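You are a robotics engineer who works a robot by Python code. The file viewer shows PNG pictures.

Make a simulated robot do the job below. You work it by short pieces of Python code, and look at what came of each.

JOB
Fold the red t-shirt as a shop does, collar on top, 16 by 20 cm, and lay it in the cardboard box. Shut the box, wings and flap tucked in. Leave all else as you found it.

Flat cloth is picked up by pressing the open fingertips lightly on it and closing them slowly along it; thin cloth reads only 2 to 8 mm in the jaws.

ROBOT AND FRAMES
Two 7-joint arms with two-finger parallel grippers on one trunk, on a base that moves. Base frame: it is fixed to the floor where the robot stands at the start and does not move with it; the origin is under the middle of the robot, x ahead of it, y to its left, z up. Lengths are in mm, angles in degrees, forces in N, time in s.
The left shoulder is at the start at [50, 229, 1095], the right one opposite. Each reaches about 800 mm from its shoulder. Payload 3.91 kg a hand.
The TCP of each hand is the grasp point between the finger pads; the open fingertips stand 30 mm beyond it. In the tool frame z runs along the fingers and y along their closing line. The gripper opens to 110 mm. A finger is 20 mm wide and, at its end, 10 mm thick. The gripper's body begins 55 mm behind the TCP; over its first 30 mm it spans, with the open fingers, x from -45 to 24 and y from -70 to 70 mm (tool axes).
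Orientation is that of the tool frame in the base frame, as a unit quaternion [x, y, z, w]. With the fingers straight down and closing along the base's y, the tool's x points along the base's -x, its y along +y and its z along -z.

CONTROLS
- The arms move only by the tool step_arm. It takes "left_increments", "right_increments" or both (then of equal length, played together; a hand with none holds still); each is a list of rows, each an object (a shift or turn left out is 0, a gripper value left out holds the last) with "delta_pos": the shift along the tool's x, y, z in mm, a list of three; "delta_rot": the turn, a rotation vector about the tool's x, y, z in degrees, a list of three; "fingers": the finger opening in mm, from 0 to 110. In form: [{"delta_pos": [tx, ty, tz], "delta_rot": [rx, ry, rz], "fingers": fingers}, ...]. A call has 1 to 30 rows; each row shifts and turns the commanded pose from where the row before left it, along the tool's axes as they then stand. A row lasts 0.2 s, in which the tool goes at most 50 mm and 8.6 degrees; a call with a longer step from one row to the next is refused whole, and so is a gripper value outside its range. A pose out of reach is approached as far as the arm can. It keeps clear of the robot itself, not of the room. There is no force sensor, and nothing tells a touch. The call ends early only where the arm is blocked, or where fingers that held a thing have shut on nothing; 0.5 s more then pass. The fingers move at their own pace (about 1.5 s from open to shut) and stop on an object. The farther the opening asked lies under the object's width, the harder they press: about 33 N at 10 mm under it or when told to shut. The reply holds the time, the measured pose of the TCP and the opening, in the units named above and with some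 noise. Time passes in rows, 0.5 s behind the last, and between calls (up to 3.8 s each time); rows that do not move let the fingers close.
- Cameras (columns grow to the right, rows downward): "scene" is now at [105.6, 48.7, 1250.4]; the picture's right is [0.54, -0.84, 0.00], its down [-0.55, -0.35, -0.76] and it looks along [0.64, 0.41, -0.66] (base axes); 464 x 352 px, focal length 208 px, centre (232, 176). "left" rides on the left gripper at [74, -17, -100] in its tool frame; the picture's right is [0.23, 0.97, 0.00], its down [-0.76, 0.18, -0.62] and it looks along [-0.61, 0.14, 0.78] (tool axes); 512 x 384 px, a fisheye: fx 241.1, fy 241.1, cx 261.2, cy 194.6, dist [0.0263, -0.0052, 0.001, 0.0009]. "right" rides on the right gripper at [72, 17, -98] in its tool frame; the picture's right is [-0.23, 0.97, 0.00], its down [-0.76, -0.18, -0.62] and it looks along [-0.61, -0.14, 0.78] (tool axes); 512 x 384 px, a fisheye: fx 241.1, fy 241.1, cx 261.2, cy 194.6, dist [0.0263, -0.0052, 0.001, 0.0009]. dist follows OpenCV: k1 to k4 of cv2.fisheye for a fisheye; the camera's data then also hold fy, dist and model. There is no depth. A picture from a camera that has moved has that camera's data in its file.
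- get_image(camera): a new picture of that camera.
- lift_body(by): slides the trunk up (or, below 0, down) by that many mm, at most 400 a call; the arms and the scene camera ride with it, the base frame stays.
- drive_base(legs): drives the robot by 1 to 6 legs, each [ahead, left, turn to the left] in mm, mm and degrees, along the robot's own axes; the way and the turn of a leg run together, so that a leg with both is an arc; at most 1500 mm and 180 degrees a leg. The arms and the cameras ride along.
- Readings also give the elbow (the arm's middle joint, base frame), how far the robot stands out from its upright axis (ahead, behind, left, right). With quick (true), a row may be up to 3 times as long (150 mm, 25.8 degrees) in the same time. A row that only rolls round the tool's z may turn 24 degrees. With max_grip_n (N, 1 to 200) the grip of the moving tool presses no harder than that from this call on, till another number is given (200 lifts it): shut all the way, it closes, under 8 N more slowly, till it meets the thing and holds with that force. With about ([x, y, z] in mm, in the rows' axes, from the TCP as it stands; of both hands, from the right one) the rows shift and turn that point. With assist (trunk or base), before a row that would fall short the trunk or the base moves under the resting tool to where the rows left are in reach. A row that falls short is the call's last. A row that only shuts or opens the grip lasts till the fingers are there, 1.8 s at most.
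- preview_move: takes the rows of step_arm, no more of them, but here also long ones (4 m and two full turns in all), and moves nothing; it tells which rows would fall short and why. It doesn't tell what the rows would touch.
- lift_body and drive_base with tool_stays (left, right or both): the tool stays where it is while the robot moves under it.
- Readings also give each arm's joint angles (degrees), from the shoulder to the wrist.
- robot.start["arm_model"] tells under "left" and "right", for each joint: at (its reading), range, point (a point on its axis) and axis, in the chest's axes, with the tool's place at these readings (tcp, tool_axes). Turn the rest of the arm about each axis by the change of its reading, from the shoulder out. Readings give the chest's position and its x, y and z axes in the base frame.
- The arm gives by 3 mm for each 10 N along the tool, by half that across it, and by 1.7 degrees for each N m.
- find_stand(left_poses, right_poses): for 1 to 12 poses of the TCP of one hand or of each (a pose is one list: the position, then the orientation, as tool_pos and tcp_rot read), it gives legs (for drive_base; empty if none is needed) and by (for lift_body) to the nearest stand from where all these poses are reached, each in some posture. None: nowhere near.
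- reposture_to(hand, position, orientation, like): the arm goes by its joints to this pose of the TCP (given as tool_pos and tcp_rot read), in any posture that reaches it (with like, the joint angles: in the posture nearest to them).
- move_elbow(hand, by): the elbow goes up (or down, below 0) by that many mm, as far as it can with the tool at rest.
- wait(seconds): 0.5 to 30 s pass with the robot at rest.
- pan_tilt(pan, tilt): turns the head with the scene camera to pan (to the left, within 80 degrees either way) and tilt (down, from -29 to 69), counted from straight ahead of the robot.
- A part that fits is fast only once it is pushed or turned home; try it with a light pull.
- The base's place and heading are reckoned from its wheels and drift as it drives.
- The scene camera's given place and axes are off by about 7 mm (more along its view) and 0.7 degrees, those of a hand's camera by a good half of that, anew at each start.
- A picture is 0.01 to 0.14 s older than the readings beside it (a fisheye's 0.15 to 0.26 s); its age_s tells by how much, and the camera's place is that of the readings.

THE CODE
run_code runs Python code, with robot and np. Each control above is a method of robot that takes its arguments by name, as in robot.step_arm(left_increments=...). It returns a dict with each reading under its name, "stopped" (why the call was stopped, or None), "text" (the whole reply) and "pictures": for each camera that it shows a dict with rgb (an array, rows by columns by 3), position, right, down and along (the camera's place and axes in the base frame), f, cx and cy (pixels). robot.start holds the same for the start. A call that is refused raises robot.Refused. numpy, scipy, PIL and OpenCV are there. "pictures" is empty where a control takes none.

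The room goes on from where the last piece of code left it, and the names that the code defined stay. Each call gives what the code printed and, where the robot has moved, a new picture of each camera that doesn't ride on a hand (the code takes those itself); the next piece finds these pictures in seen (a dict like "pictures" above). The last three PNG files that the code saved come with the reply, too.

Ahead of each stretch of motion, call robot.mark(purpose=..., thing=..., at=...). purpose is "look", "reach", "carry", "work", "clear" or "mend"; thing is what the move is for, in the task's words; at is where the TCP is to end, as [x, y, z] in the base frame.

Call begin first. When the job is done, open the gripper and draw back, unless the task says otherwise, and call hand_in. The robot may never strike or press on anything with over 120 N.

Request:
begin()

```text
The code runs in /workdir/runs/start0.
t: 0.0
left_tool_pos: [324.5, 476.1, 999.0]
left_tcp_rot: [0.005, 1.0, -0.002, 0.002]
left_gripper_width: 110.0
left_joint angles: [-52.3, 85.3, 72.5, 110.4, 94.5, -109.6, 16.4]
left_elbow: [48.1, 539.9, 1086.0]
right_tool_pos: [285.7, 47.9, 1081.3]
right_tcp_rot: [0.003, 1.0, 0.002, 0.0]
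right_gripper_width: 110.0
right_joint angles: [113.2, 6.6, -77.2, 104.8, -63.5, 97.8, -76.9]
right_elbow: [333.0, -244.9, 1221.0]
trunk travel left (down, up): [-315.0, 188.0]
robot x, y, heading: [0.2, 1.2, -0.1]
stands out: [400.0, 300.0, 600.0, 300.0]
chest position: [-0.0, -0.0, 1094.6]
chest axes: [[1.0, 0.0, 0.0], [0.0, 1.0, 0.0], [0.0, 0.0, 1.0]]
head pan, tilt: [32.6, 40.9]
at 0 s; pictures: scene
```

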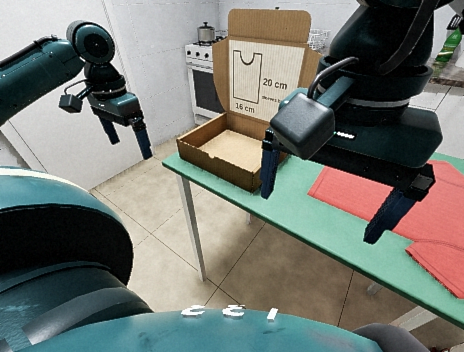

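```python
import json, os
from PIL import Image
print(robot.start.keys())
for k,v in robot.start.items():
    if k not in('pictures',): print(k, v if k!='arm_model' else json.dumps(v, default=lambda o:o.tolist()))
def save(p,name,scale=2):
    im=Image.fromarray(p['rgb']); im=im.resize((im.width*scale,im.height*scale),Image.LANCZOS); im.save(name)
P={}
for c in ['scene','left','right']:
    r=robot.get_image(camera=c); P[c]=r['pictures'][c]
    print({k:v for k,v in P[c].items() if k!='rgb'})
    save(P[c],f'{c}.png')
print(os.getcwd())
```

```text
dict_keys(['stopped', 'text', 't', 'left_tool_pos', 'left_tcp_rot', 'left_gripper_width', 'left_joint angles', 'left_elbow', 'right_tool_pos', 'right_tcp_rot', 'right_gripper_width', 'right_joint angles', 'right_elbow', 'trunk travel left (down, up)', 'robot x, y, heading', 'stands out', 'chest position', 'chest axes', 'head pan, tilt', 'pictures', 'arm_model'])
stopped None
text t: 0.0
left_tool_pos: [324.5, 476.1, 999.0]
left_tcp_rot: [0.005, 1.0, -0.002, 0.002]
left_gripper_width: 110.0
left_joint angles: [-52.3, 85.3, 72.5, 110.4, 94.5, -109.6, 16.4]
left_elbow: [48.1, 539.9, 1086.0]
right_tool_pos: [285.7, 47.9, 1081.3]
right_tcp_rot: [0.003, 1.0, 0.002, 0.0]
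right_gripper_width: 110.0
right_joint angles: [113.2, 6.6, -77.2, 104.8, -63.5, 97.8, -76.9]
right_elbow: [333.0, -244.9, 1221.0]
trunk travel left (down, up): [-315.0, 188.0]
robot x, y, heading: [0.2, 1.2, -0.1]
stands out: [400.0, 300.0, 600.0, 300.0]
chest position: [-0.0, -0.0, 1094.6]
chest axes: [[1.0, 0.0, 0.0], [0.0, 1.0, 0.0], [0.0, 0.0, 1.0]]
head pan, tilt: [32.6, 40.9]
t 0.0
left_tool_pos [324.5, 476.1, 999.0]
left_tcp_rot [0.005, 1.0, -0.002, 0.002]
left_gripper_width 110.0
left_joint angles [-52.3, 85.3, 72.5, 110.4, 94.5, -109.6, 16.4]
left_elbow [48.1, 539.9, 1086.0]
right_tool_pos [285.7, 47.9, 1081.3]
right_tcp_rot [0.003, 1.0, 0.002, 0.0]
right_gripper_width 110.0
right_joint angles [113.2, 6.6, -77.2, 104.8, -63.5, 97.8, -76.9]
right_elbow [333.0, -244.9, 1221.0]
trunk travel left (down, up) [-315.0, 188.0]
robot x, y, heading [0.2, 1.2, -0.1]
stands out [400.0, 300.0, 600.0, 300.0]
chest position [-0.0, -0.0, 1094.6]
chest axes [[1.0, 0.0, 0.0], [0.0, 1.0, 0.0], [0.0, 0.0, 1.0]]
head pan, tilt [32.6, 40.9]
arm_model {"left": {"at": [-52.29, 85.26, 72.49, 110.41, 94.53, -109.58, 16.4], "range": [[-66.0, 170.0], [-23.0, 147.0], [-147.0, 147.0], [2.0, 144.0], [-164.0, 164.0], [-115.0, 115.0], [-172.0, 172.0]], "point": [[50.0, 164.6, 0.0], [50.0, 229.0, 0.0], [43.9, 321.7, -4.7], [48.5, 539.5, -8.8], [140.2, 532.5, 25.2], [323.7, 476.6, 94.5], [324.0, 476.4, 39.5]], "axis": [[0.0, -1.0, 0.0], [0.6117, 0.0, -0.7911], [0.0653, -0.9966, 0.0505], [0.3461, -0.0248, -0.9379], [-0.8999, 0.2738, -0.3394], [-0.2917, -0.9565, 0.0018], [-0.0037, 0.0031, 1.0]], "slides": [false, false, false, false, false, false, false], "tcp": [324.5, 476.0, -95.5], "tool_axes": [[-0.9999, 0.0097, -0.0038], [0.0097, 0.9999, -0.003], [0.0037, -0.0031, -1.0]]}, "right": {"at": [113.19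, 6.62, -77.24, 104.84, -63.53, 97.78, -76.95], "range": [[-66.0, 170.0], [-23.0, 147.0], [-147.0, 147.0], [2.0, 144.0], [-164.0, 164.0], [-115.0, 115.0], [-172.0, 172.0]], "point": [[50.0, -164.6, 0.0], [50.0, -229.0, 0.0], [134.9, -239.7, 36.4], [333.4, -245.4, 126.2], [330.2, -149.9, 148.4], [285.7, 47.2, 176.7], [285.7, 47.4, 121.7]], "axis": [[0.0, -1.0, 0.0], [0.3938, 0.0, -0.9192], [0.9131, -0.1153, 0.3912], [-0.4075, -0.2194, 0.8865], [-0.218, 0.966, 0.1389], [-0.9755, -0.2201, 0.0], [-0.0008, 0.0035, -1.0]], "slides": [false, false, false, false, false, false, false], "tcp": [285.6, 47.8, -13.3], "tool_axes": [[-1.0, 0.0059, 0.0008], [0.0059, 1.0, 0.0035], [-0.0008, 0.0035, -1.0]]}}
{'position': array([ 105.6,   48.7, 1250.4]), 'right': array([ 0.5387, -0.8425,  0.    ]), 'down': array([-0.552 , -0.3529, -0.7555]), 'along': array([ 0.6365,  0.407 , -0.6551]), 'f': 208.2, 'cx': 232.0, 'cy': 176.0, 'age_s': 0.034}
{'position': array([ 250.5,  460.8, 1098.4]), 'right': array([-0.2181,  0.9759, -0.0036]), 'down': array([0.7617, 0.1725, 0.6246]), 'along': array([ 0.6102,  0.1335, -0.781 ]), 'f': 241.1, 'cx': 261.2, 'cy': 194.6, 'fy': 241.1, 'dist': array([ 0.0263, -0.0052,  0.001 ,  0.0009]), 'model': 'fisheye', 'age_s': 0.166}
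{'position': array([ 213.7,   64.5, 1179.5]), 'right': array([0.2324, 0.9726, 0.0028]), 'down': array([ 0.762 , -0.1839,  0.6209]), 'along': array([ 0.6045, -0.1421, -0.7838]), 'f': 241.1, 'cx': 261.2, 'cy': 194.6, 'fy': 241.1, 'dist': array([ 0.0263, -0.0052,  0.001 ,  0.0009]), 'model': 'fisheye', 'age_s': 0.186}
/workdir/runs/start0
at 0 s; pictures: scene.png, left.png, right.png
```

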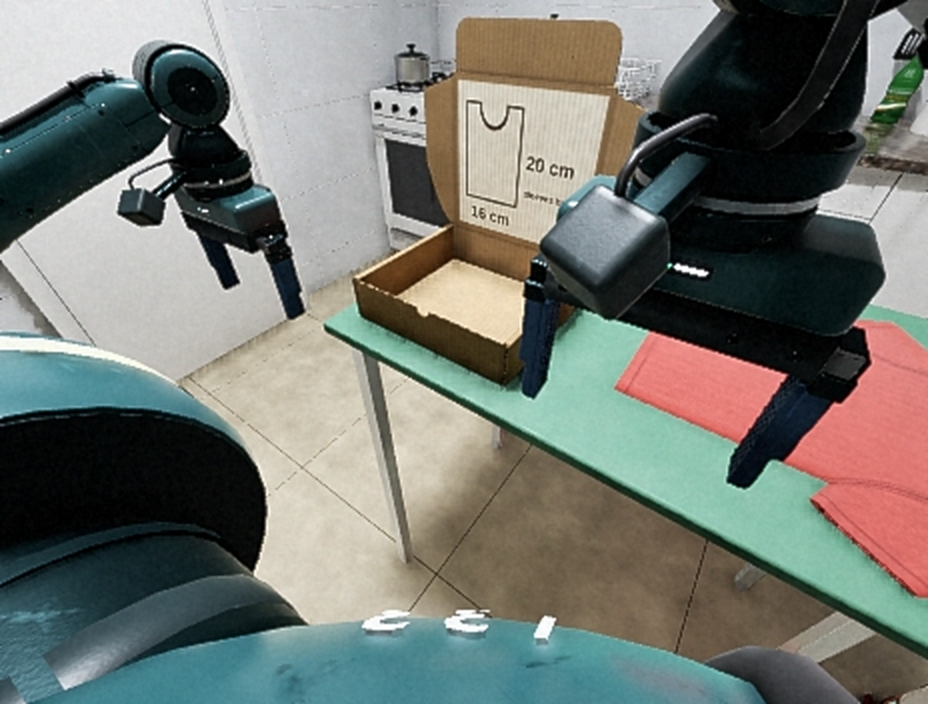

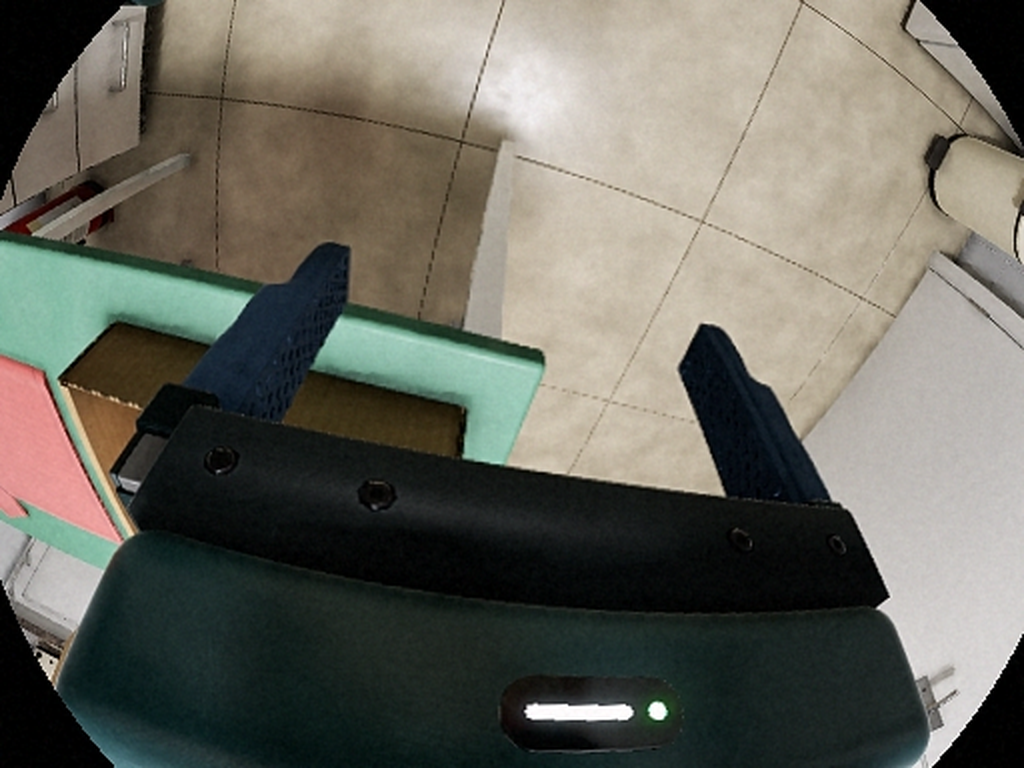

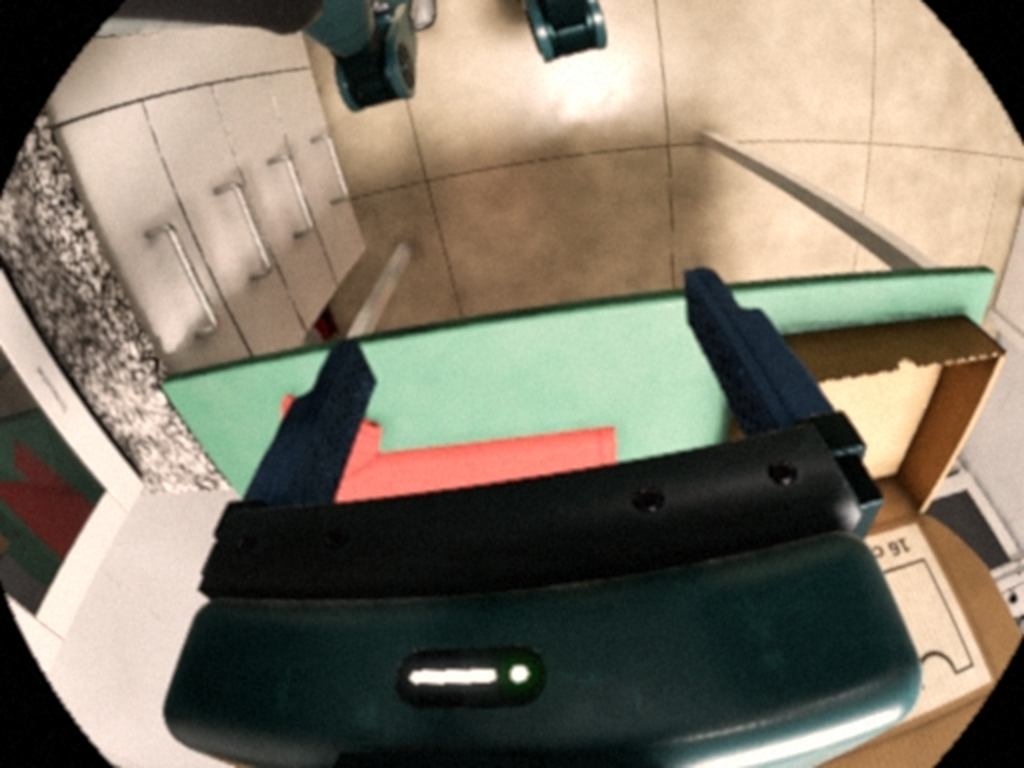

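```python
import cv2
from scipy.spatial.transform import Rotation as Rot
from PIL import ImageDraw
def ray(p,u,v):
    x=(u-p['cx'])/p['f']; y=(v-p['cy'])/p.get('fy',p['f'])
    if p.get('model')=='fisheye':
        td=np.hypot(x,y); k=p['dist']; t=td
        for _ in range(20):
            t=t-(t*(1+k[0]*t**2+k[1]*t**4+k[2]*t**6+k[3]*t**8)-td)/(1+3*k[0]*t**2+5*k[1]*t**4+7*k[2]*t**6+9*k[3]*t**8)
        s=np.sin(t)/max(td,1e-9); d=np.array([x*s,y*s,np.cos(t)])
    else: d=np.array([x,y,1.])
    d=d[0]*p['right']+d[1]*p['down']+d[2]*p['along']
    return np.array(p['position'],float), d/np.linalg.norm(d)
def proj(p,X):
    X=np.asarray(X,float); D=X-p['position']
    x=D@p['right'];y=D@p['down'];z=D@p['along']
    if p.get('model')=='fisheye':
        r=np.hypot(x,y); t=np.arctan2(r,z);k=p['dist']
        td=t*(1+k[0]*t**2+k[1]*t**4+k[2]*t**6+k[3]*t**8); s=td/np.maximum(r,1e-9)
        return np.stack([p['cx']+p['f']*x*s,p['cy']+p['fy']*y*s],-1)
    z=np.where(z>1,z,np.nan)
    return np.stack([p['cx']+p['f']*x/z,p['cy']+p['f']*y/z],-1)
def onz(p,u,v,z):
    o,d=ray(p,u,v); return o+d*(z-o[2])/d[2]
def tri(obs):
    A=np.zeros((3,3));b=np.zeros(3);R=[]
    for p,u,v in obs:
        o,d=ray(p,u,v);M=np.eye(3)-np.outer(d,d);A+=M;b+=M@o;R.append((o,M))
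    X=np.linalg.solve(A,b); return X.round(1),[round(float(np.linalg.norm(M@(X-o))),1) for o,M in R]
def crop(p,name,box,scale=5,grid=10):
    im=Image.fromarray(p['rgb']).crop(box); im=im.resize((im.width*scale,im.height*scale),Image.BICUBIC)
    d=ImageDraw.Draw(im)
    if grid:
        for u in range((box[0]//grid+1)*grid,box[2],grid):
            X=(u+.5-box[0])*scale; d.line([(X,0),(X,6)],fill='yellow'); 
            if u%(2*grid)==0:d.text((X-8,8),str(u),fill='yellow')
        for v in range((box[1]//grid+1)*grid,box[3],grid):
            Y=(v+.5-box[1])*scale; d.line([(0,Y),(6,Y)],fill='yellow'); 
            if v%(2*grid)==0:d.text((8,Y-5),str(v),fill='yellow')
    im.save(name)
P0=dict(P)
print(tri([(P['scene'],162,163),(P['left'],271.5,180),(P['right'],496,137)]))
print('box FL top',tri([(P['scene'],177,139),(P['left'],233,229.5),(P['right'],501,175)]), tri([(P['scene'],177,139),(P['right'],501,175)]))
print('box FR top',tri([(P['scene'],252.5,173),(P['left'],30,190)]))
print('shirt hem',tri([(P['scene'],307.5,193.5),(P['right'],306.5,214)]))
crop(P['scene'],'a.png',(150,0,340,210),5)
```

```text
(array([429.9, 513.3, 845.8]), [6.4, 7.0, 8.2])
box FL top (array([470.6, 474. , 915.7]), [12.4, 15.0, 8.0]) (array([522.5, 537.1, 877.5]), [5.1, 5.1])
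box FR top (array([439.8, 207.8, 935.5]), [4.6, 4.6])
shirt hem (array([418.4,  74.9, 966.3]), [2.8, 2.8])
at 0 s; pictures: a.png
```

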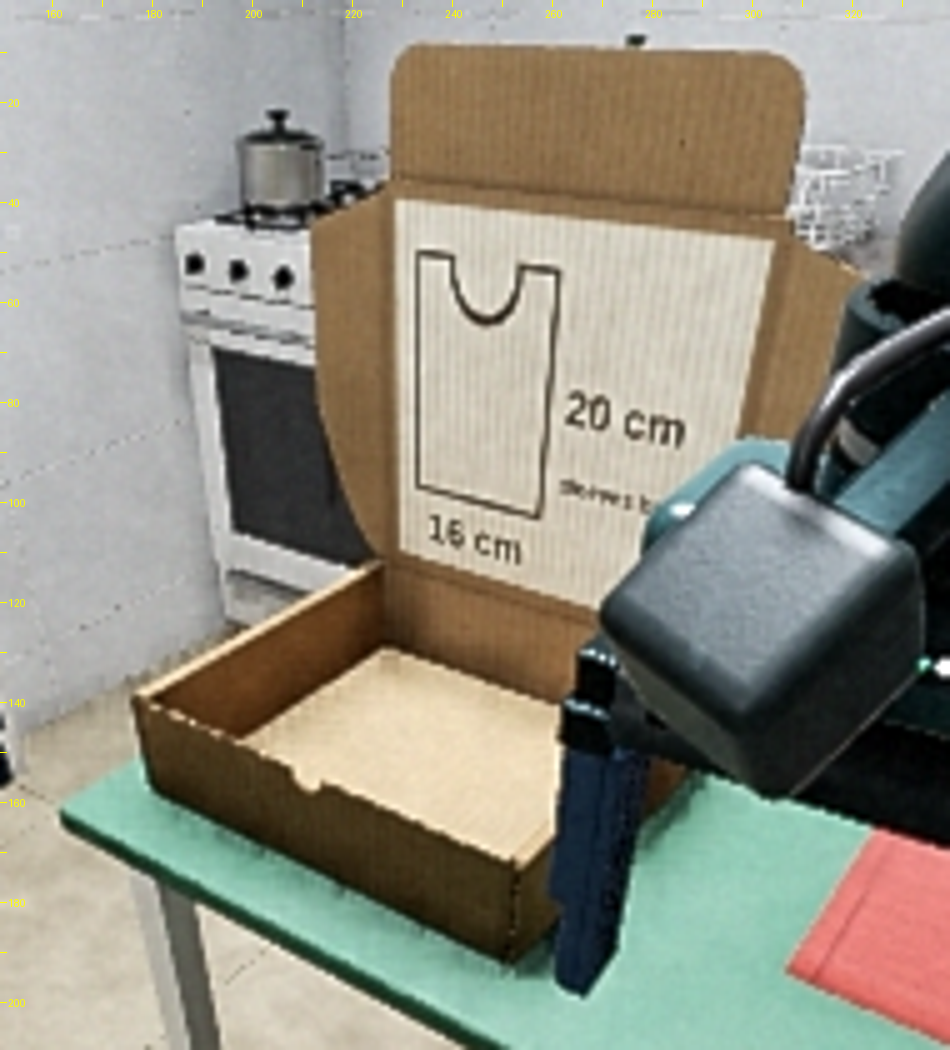

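```python
S={}
def upd(r):
    for k,v in r.items():
        if k not in('pictures','text'): S[k]=v
    if r.get('stopped'): print('STOPPED',r['stopped'])
    return r
upd(robot.start)
def pose(h): return np.array(S[h+'_tool_pos'],float), Rot.from_quat(S[h+'_tcp_rot'])
def show():
    for h in('left','right'): print(h,S[h+'_tool_pos'],S[h+'_tcp_rot'],S[h+'_gripper_width'],S[h+'_joint angles'],'elb',S[h+'_elbow'])
    print('t',S['t'],'chest',S['chest position'],'base',S['robot x, y, heading'])
def pic(c):
    r=robot.get_image(camera=c); P[c]=r['pictures'][c]; return P[c]
def rows_to(p0,R0,wps,step=40,rstep=7.5):
    # wps: list of (pos,R,fingers[,n])
    rows=[];p,R=p0.copy(),R0
    for w in wps:
        q,Q,f=np.array(w[0],float),w[1],w[2]
        rv=(R.inv()*Q).as_rotvec()
        n=max(1,int(np.ceil(np.linalg.norm(q-p)/step)),int(np.ceil(np.degrees(np.linalg.norm(rv))/rstep)))
        if len(w)>3 and w[3]: n=w[3]
        ps,Rs=p.copy(),R
        for i in range(1,n+1):
            pn=ps+(q-ps)*i/n; Rn=Rs*Rot.from_rotvec(rv*i/n)
            row={'delta_pos':R.inv().apply(pn-p).round(3).tolist(),'delta_rot':np.degrees((R.inv()*Rn).as_rotvec()).round(3).tolist()}
            if f is not None: row['fingers']=float(f)
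            rows.append(row);p,R=pn,Rn
    return rows
DOWN=Rot.from_quat([0,1,0,0])
p,R=pose('right')
rows=rows_to(p,R,[((260,-400,1080),DOWN,None)])
r=robot.preview_move(right_increments=rows);print(r['text'])
```

```text
right hand would fall short: row 11, 12 (row 11: joint 1, 6 at its end (1 is at the shoulder); short by 12.0 mm and 0.0 degrees; another posture of the arm reaches the last pose; with assist the robot looks for a place from which the rows are in reach)
at 0 s; pictures: scene
```

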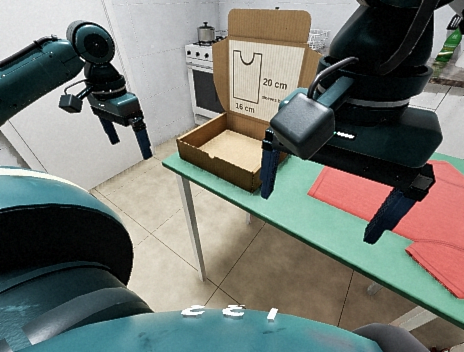

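```python
AM=robot.start['arm_model']
def fk(h,q,full=False):
    m=AM[h];T=np.eye(4);pts=[];axs=[]
    for i in range(7):
        a=np.array(m['axis'][i],float);a/=np.linalg.norm(a);pt=np.array(m['point'][i],float)
        pts.append(T[:3,:3]@pt+T[:3,3]);axs.append(T[:3,:3]@a)
        Rm=Rot.from_rotvec(a*np.radians(q[i]-m['at'][i])).as_matrix()
        Ti=np.eye(4);Ti[:3,:3]=Rm;Ti[:3,3]=pt-Rm@pt;T=T@Ti
    p=T[:3,:3]@np.array(m['tcp'])+T[:3,3]
    R=T[:3,:3]@np.array(m['tool_axes']).T
    return (p,R,np.array(pts),np.array(axs)) if full else (p,R)
print(fk('right',AM['right']['at']))
robot.mark(purpose='look',thing='red t-shirt',at=[286,48,1250])
r=upd(robot.pan_tilt(pan=-8,tilt=48))
r=upd(robot.lift_body(by=170))
show()
for c in['scene','left','right']: save(pic(c),c+'.png')
P1=dict(P)
```

```text
(array([285.6,  47.8, -13.3]), array([[-1.0e+00,  5.9e-03, -8.0e-04],
       [ 5.9e-03,  1.0e+00,  3.5e-03],
       [ 8.0e-04,  3.5e-03, -1.0e+00]]))
left [324.7, 476.5, 1167.9] [0.005, 1.0, -0.002, 0.002] 110.0 [-51.1, 85.1, 71.1, 110.5, 94.3, -109.5, 16.4] elb [48.0, 539.0, 1255.9]
right [285.8, 48.0, 1250.7] [0.003, 1.0, 0.002, -0.001] 110.0 [113.0, 6.6, -77.3, 105.0, -63.7, 97.7, -76.9] elb [334.0, -245.0, 1391.2]
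t 4.2 chest [0.1, 0.2, 1265.5] base [0.2, 1.2, -0.1]
at 4 s; pictures: scene, scene.png, left.png, right.png
```

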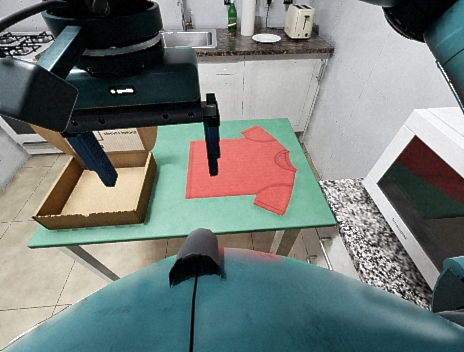

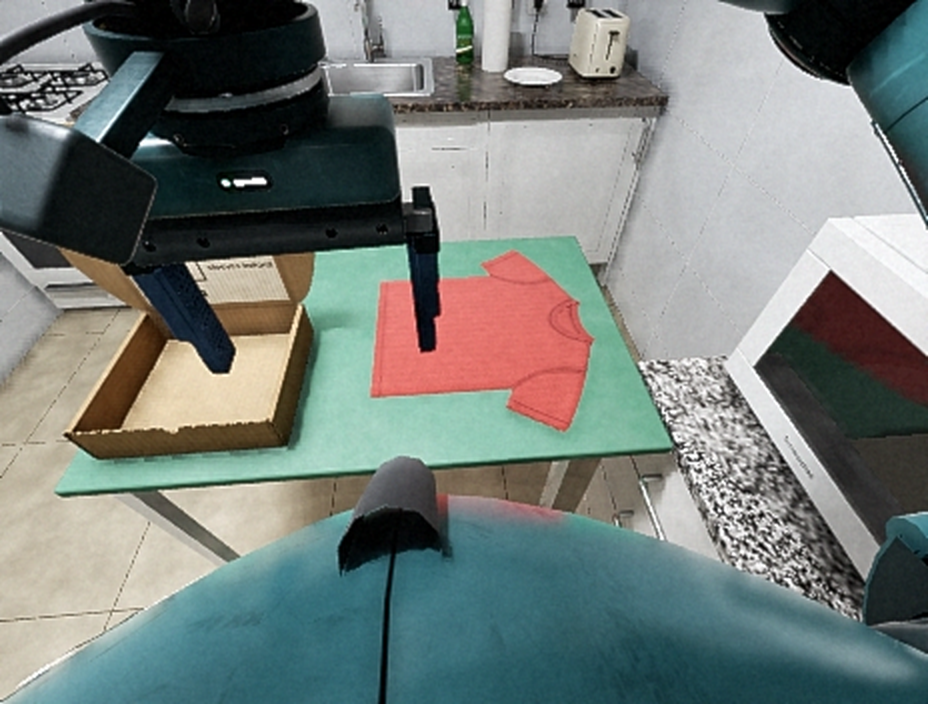

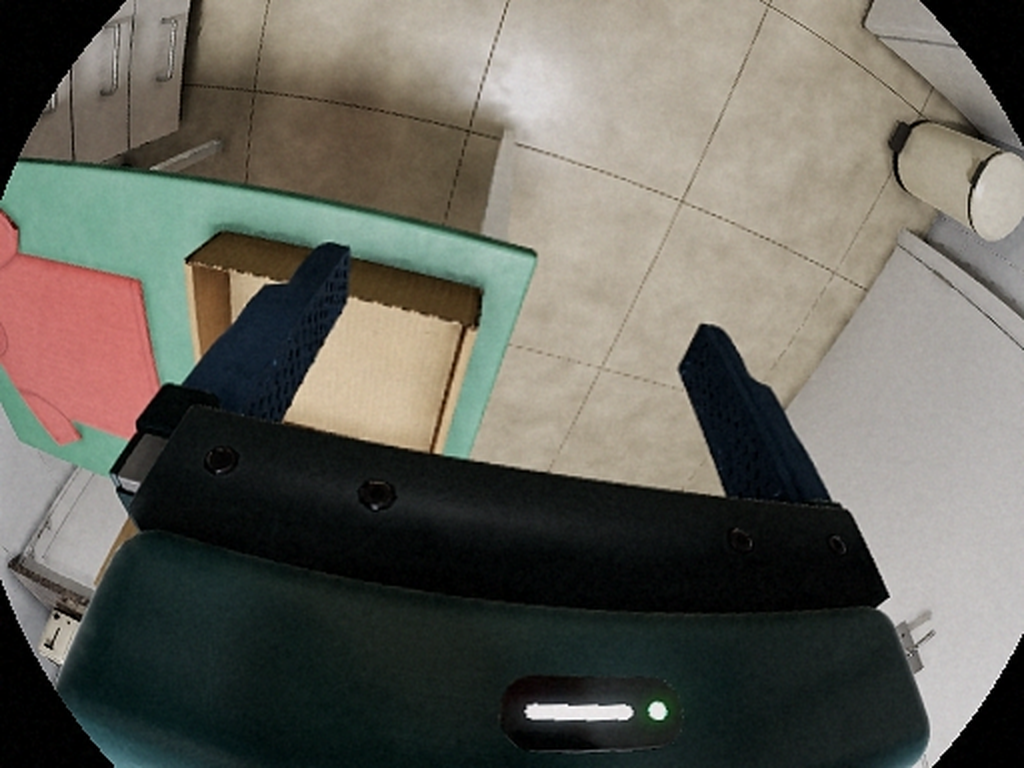

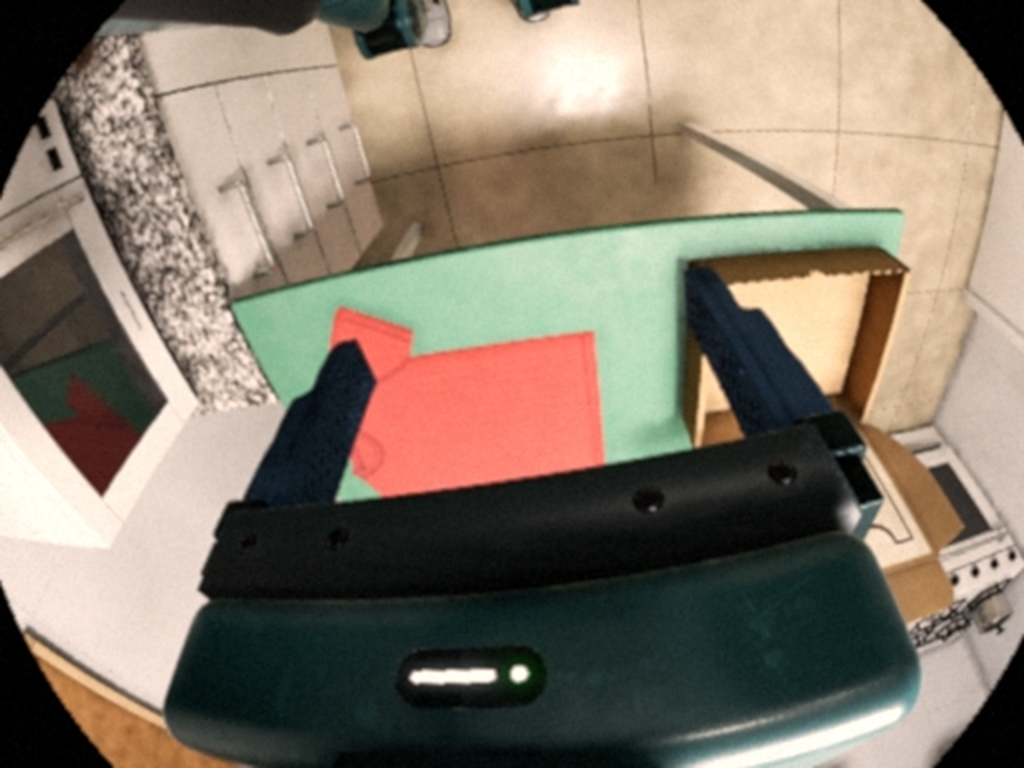

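```python
def avgpic(c,n=6):
    ps=[robot.get_image(camera=c)['pictures'][c] for _ in range(n)]
    p=dict(ps[-1]);p['rgb']=np.mean([q['rgb'].astype(float) for q in ps],0).round().astype(np.uint8);P[c]=p;return p
for c in['scene','left','right']: avgpic(c)
P1=dict(P)
crop(P['scene'],'a.png',(170,105,350,245),6)
crop(P['scene'],'b.png',(20,110,180,255),6)
crop(P['right'],'c.png',(100,90,470,260),3,20)
print({k:v for k,v in P['scene'].items() if k!='rgb'})
```

```text
{'position': array([ 112.8,  -11.5, 1410.3]), 'right': array([-1.378e-01, -9.905e-01,  1.000e-04]), 'down': array([-0.7371,  0.1024, -0.668 ]), 'along': array([ 0.6616, -0.0921, -0.7442]), 'f': 208.2, 'cx': 232.0, 'cy': 176.0, 'age_s': 0.032}
at 4 s; pictures: a.png, b.png, c.png
```

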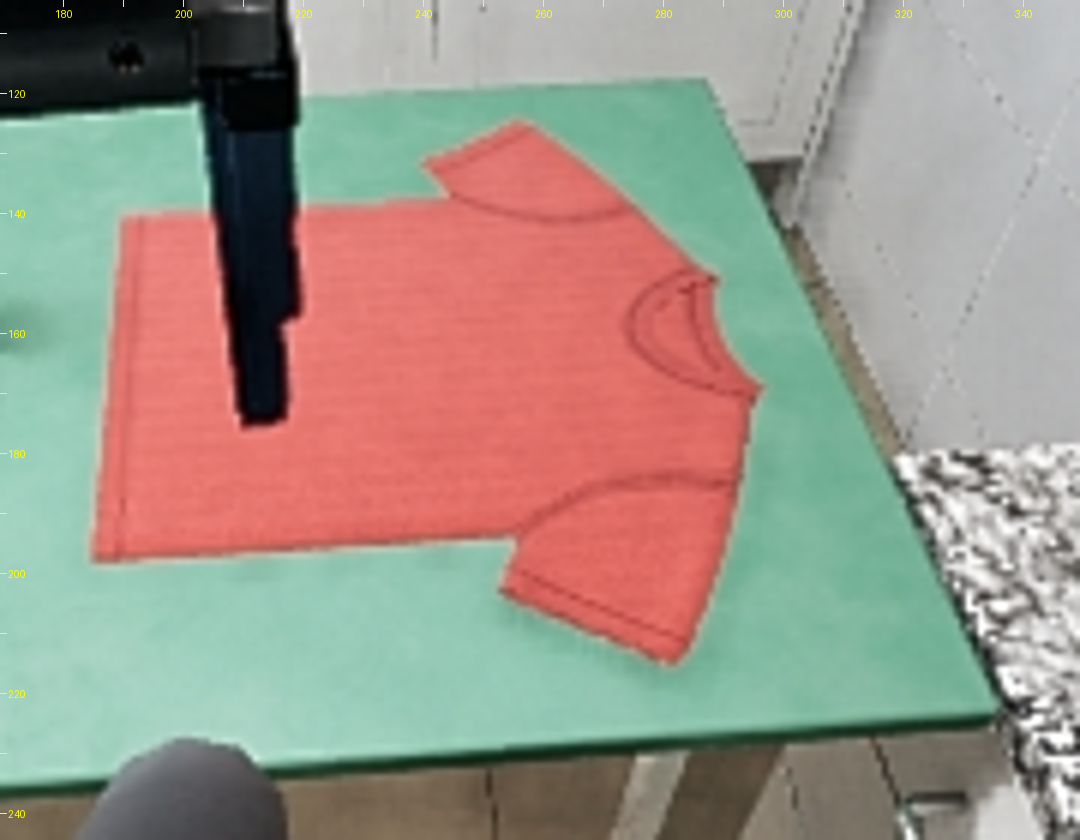

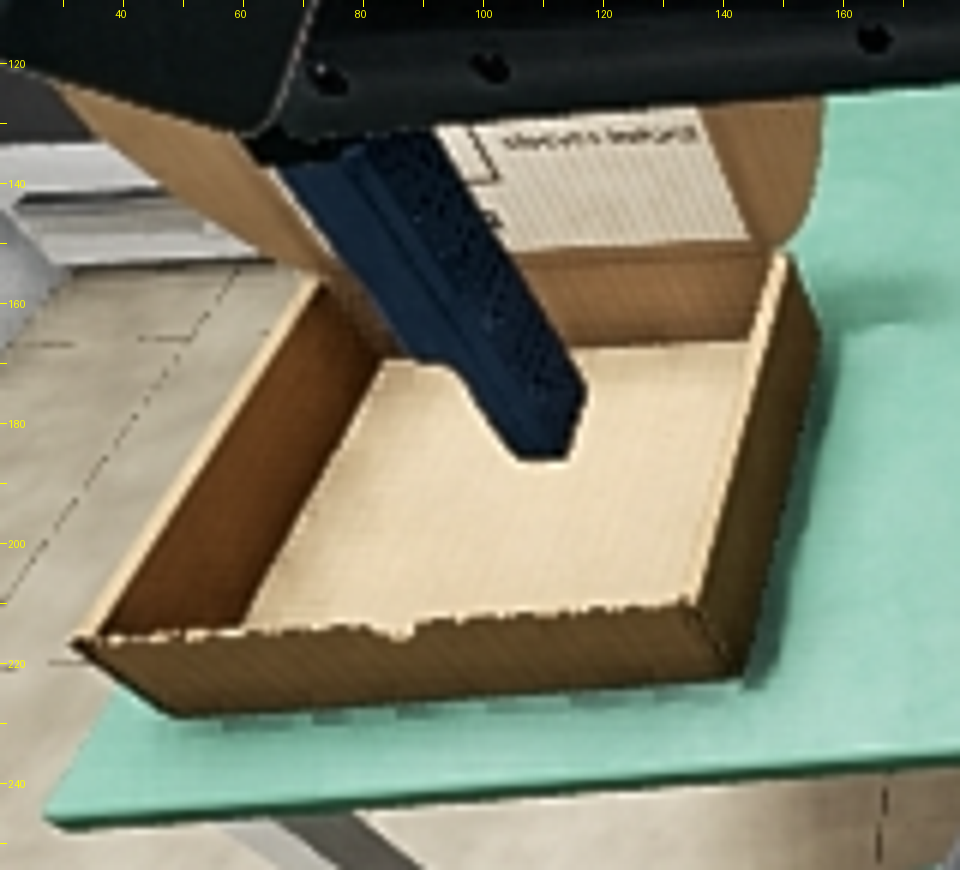

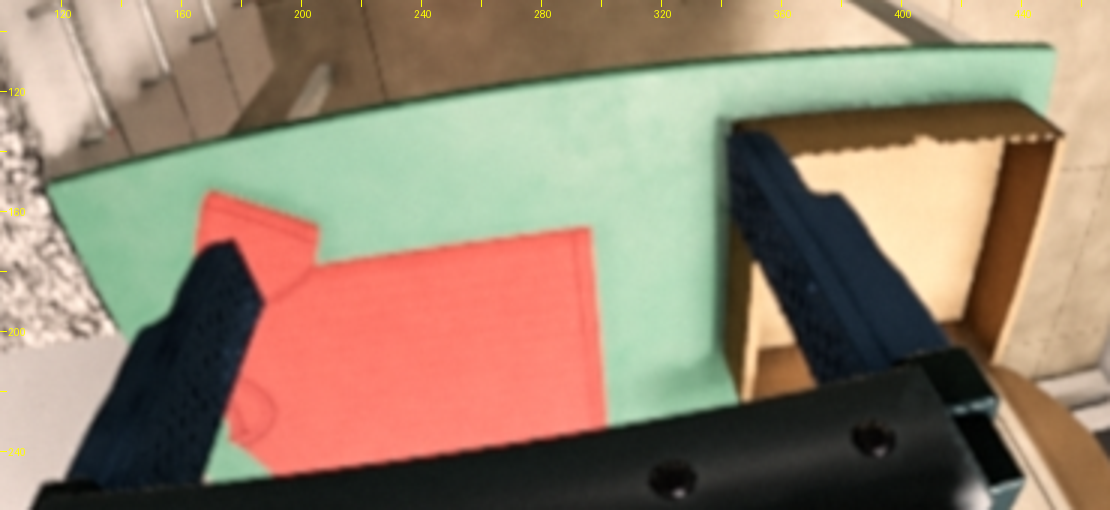

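```python
print('corner',tri([(P0['scene'],162,163),(P0['left'],271.5,180),(P0['right'],496,137),(P1['scene'],27.5,245),(P1['left'],268,128),(P1['right'],450.5,106)]))
print('hem near',tri([(P0['scene'],307.5,193.5),(P0['right'],306.5,214),(P1['scene'],184.7,197.8),(P1['right'],296,165.5),(P1['left'],70,140)]))
print('hem near',tri([(P1['scene'],184.7,197.8),(P1['left'],70,140)]))
print('box FL top',tri([(P0['scene'],176.5,139),(P0['right'],501,175),(P1['scene'],32,216.5),(P1['right'],453.5,134),(P1['left'],240,162)]))
print('box FR top',tri([(P0['scene'],252.5,173),(P0['left'],30,190),(P1['scene'],135,210),(P1['left'],92.5,130)]))
print('box FR bot',tri([(P0['scene'],252,191.5),(P0['left'],59,160),(P1['scene'],143,222),(P1['left'],110,116)]))
print('box FL bot',tri([(P0['scene'],179,157),(P0['left'],232,203),(P1['scene'],48.5,229),(P1['left'],240.5,144),(P1['right'],439,123)]))
def ortho(p,z,xr,yr,res=1.0,name=None,grid=50,pts=None):
    # top view: up=+x, left=+y
    xs=np.arange(xr[1],xr[0],-res);ys=np.arange(yr[1],yr[0],-res)
    X,Y=np.meshgrid(xs,ys,indexing='ij');W=np.stack([X,Y,np.full_like(X,z)],-1)
    uv=np.nan_to_num(proj(p,W),nan=-10).astype(np.float32)
    im=cv2.remap(p['rgb'],uv[...,0],uv[...,1],cv2.INTER_CUBIC)
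    if name:
        I=Image.fromarray(im);d=ImageDraw.Draw(I,'RGBA')
        if grid:
            for x in range(int(np.ceil(xr[0]/grid))*grid,int(xr[1]),grid):
                d.line([(0,(xr[1]-x)/res),(I.width,(xr[1]-x)/res)],fill=(0,0,255,60));d.text((2,(xr[1]-x)/res-10),str(x),fill='yellow')
            for y in range(int(np.ceil(yr[0]/grid))*grid,int(yr[1]),grid):
                d.line([((yr[1]-y)/res,0),((yr[1]-y)/res,I.height)],fill=(0,0,255,60));d.text(((yr[1]-y)/res+2,2),str(y),fill='yellow')
        for q in pts or []:
            u,v=(yr[1]-q[1])/res,(xr[1]-q[0])/res;d.ellipse([u-3,v-3,u+3,v+3],outline='cyan')
        I.save(name)
    return im
ortho(P1['scene'],838,(380,1100),(-600,560),1.0,'a.png')
ortho(P1['right'],838,(380,1100),(-600,560),1.0,'b.png')
ortho(P1['left'],838,(380,1100),(-600,560),1.0,'c.png')
```

```text
corner (array([428.9, 511.6, 848. ]), [6.0, 7.3, 8.4, 7.4, 8.0, 7.2])
hem near (array([512.8,  80.9, 873.2]), [6.3, 4.8, 5.3, 4.9, 9.7])
hem near (array([510.6,  83.3, 872.4]), [7.2, 7.2])
box FL top (array([470.2, 469.9, 923.3]), [9.1, 7.6, 6.2, 7.0, 9.4])
box FR top (array([441.6, 205. , 935.1]), [4.9, 5.5, 7.5, 5.2])
box FR bot (array([442.4, 204.6, 869.8]), [7.4, 9.2, 7.6, 5.6])
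box FL bot (array([462.8, 466.6, 865. ]), [8.0, 6.2, 4.4, 6.2, 10.4])
at 4 s; pictures: a.png, b.png, c.png
```

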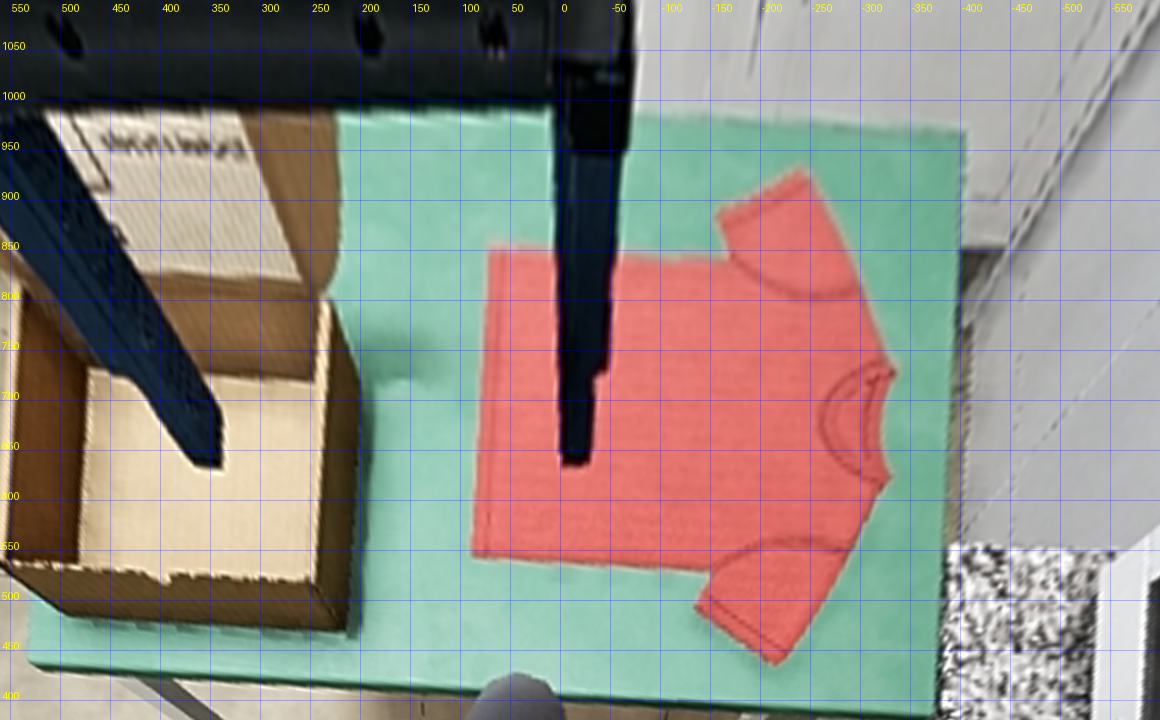

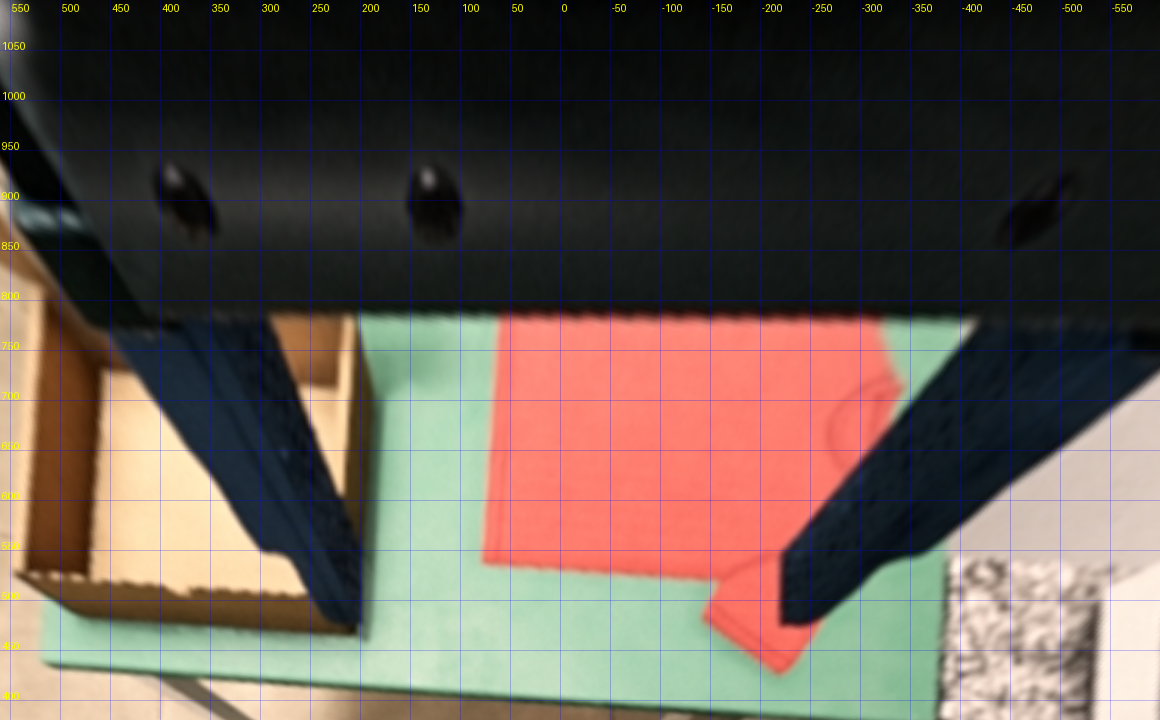

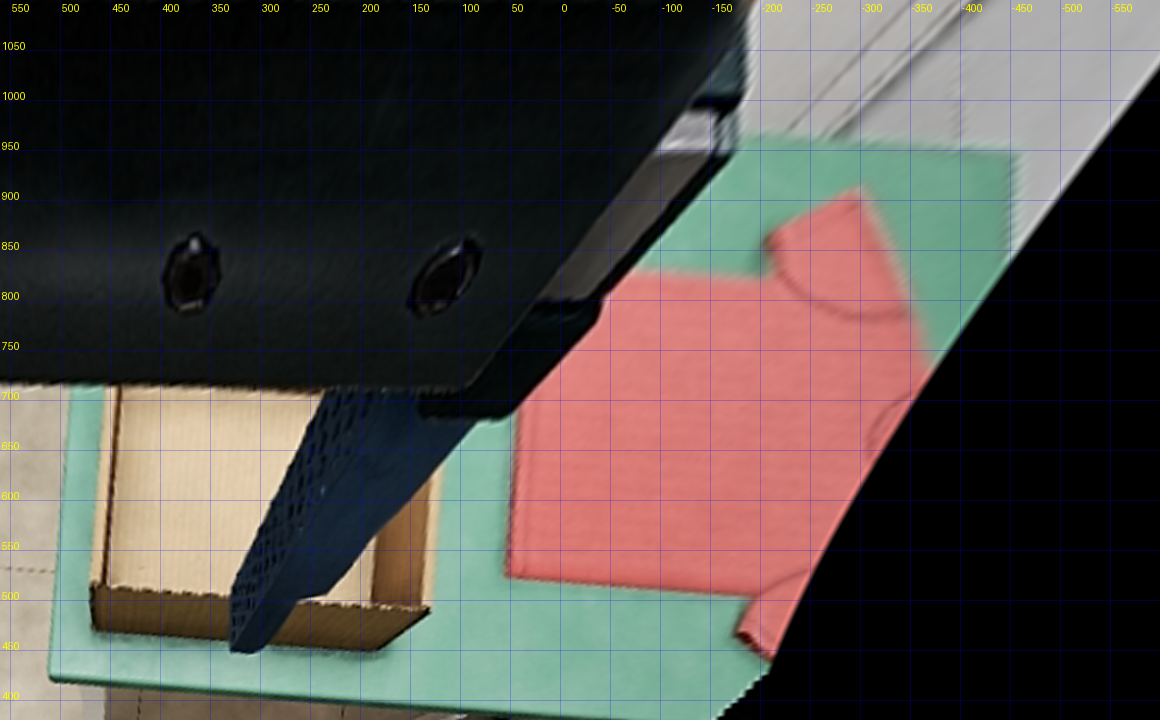

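```python
crop(P1['left'],'a.png',(0,60,290,250),4,10)
crop(P0['left'],'b.png',(0,100,290,300),4,10)
crop(P0['right'],'c.png',(260,110,512,370),4,10)
print('mw bottom far',tri([(P1['scene'],363,182),(P1['right'],99,203),(P0['right'],72,243)]))
print('mw top far',tri([(P1['scene'],415,109),(P1['right'],57,271)]), tri([(P1['scene'],415,109),(P1['right'],57,271),(P0['right'],28,335)]))
print('legs',onz(P1['right'],209,112,0),onz(P1['right'],343,64,0),onz(P0['right'],202,123,0),onz(P0['right'],352,67,0),onz(P0['left'],253,71,0),onz(P0['left'],93,80,0))
print('wheel',onz(P0['right'],190,52,100),onz(P0['right'],287,27,100),onz(P1['right'],195,27,100))
print('counter',tri([(P1['scene'],320,180),(P1['right'],137,200)]),onz(P1['scene'],320,180,850),onz(P1['right'],80,50,850),onz(P1['right'],115,150,850))
```

```text
mw bottom far (array([ 504.5, -520.8,  862.4]), [4.6, 1.1, 3.6])
mw top far (array([ 507.8, -521.4, 1130.6]), [9.2, 9.2]) (array([ 507.3, -520.4, 1131.1]), [9.1, 9.3, 0.3])
legs [ 582.76641527 -333.89330542    0.        ] [468.55862824 469.13738602   0.        ] [ 584.59162953 -339.8278409     0.        ] [457.62871092 463.25855785   0.        ] [437.84488357 461.7207269    0.        ] [ 569.71021655 -347.73054732    0.        ]
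wheel [ 215.48746913 -246.77089373  100.        ] [218.50048727 175.29996799 100.        ] [ 101.26265268 -232.75480197  100.        ]
counter (array([ 519.9, -363.8,  879.1]), [5.5, 5.5]) [ 548.90228857 -388.08783078  850.        ] [ 100.47340442 -325.09246319  850.        ] [ 366.86150206 -359.0171161   850.        ]
at 4 s; pictures: a.png, b.png, c.png
```

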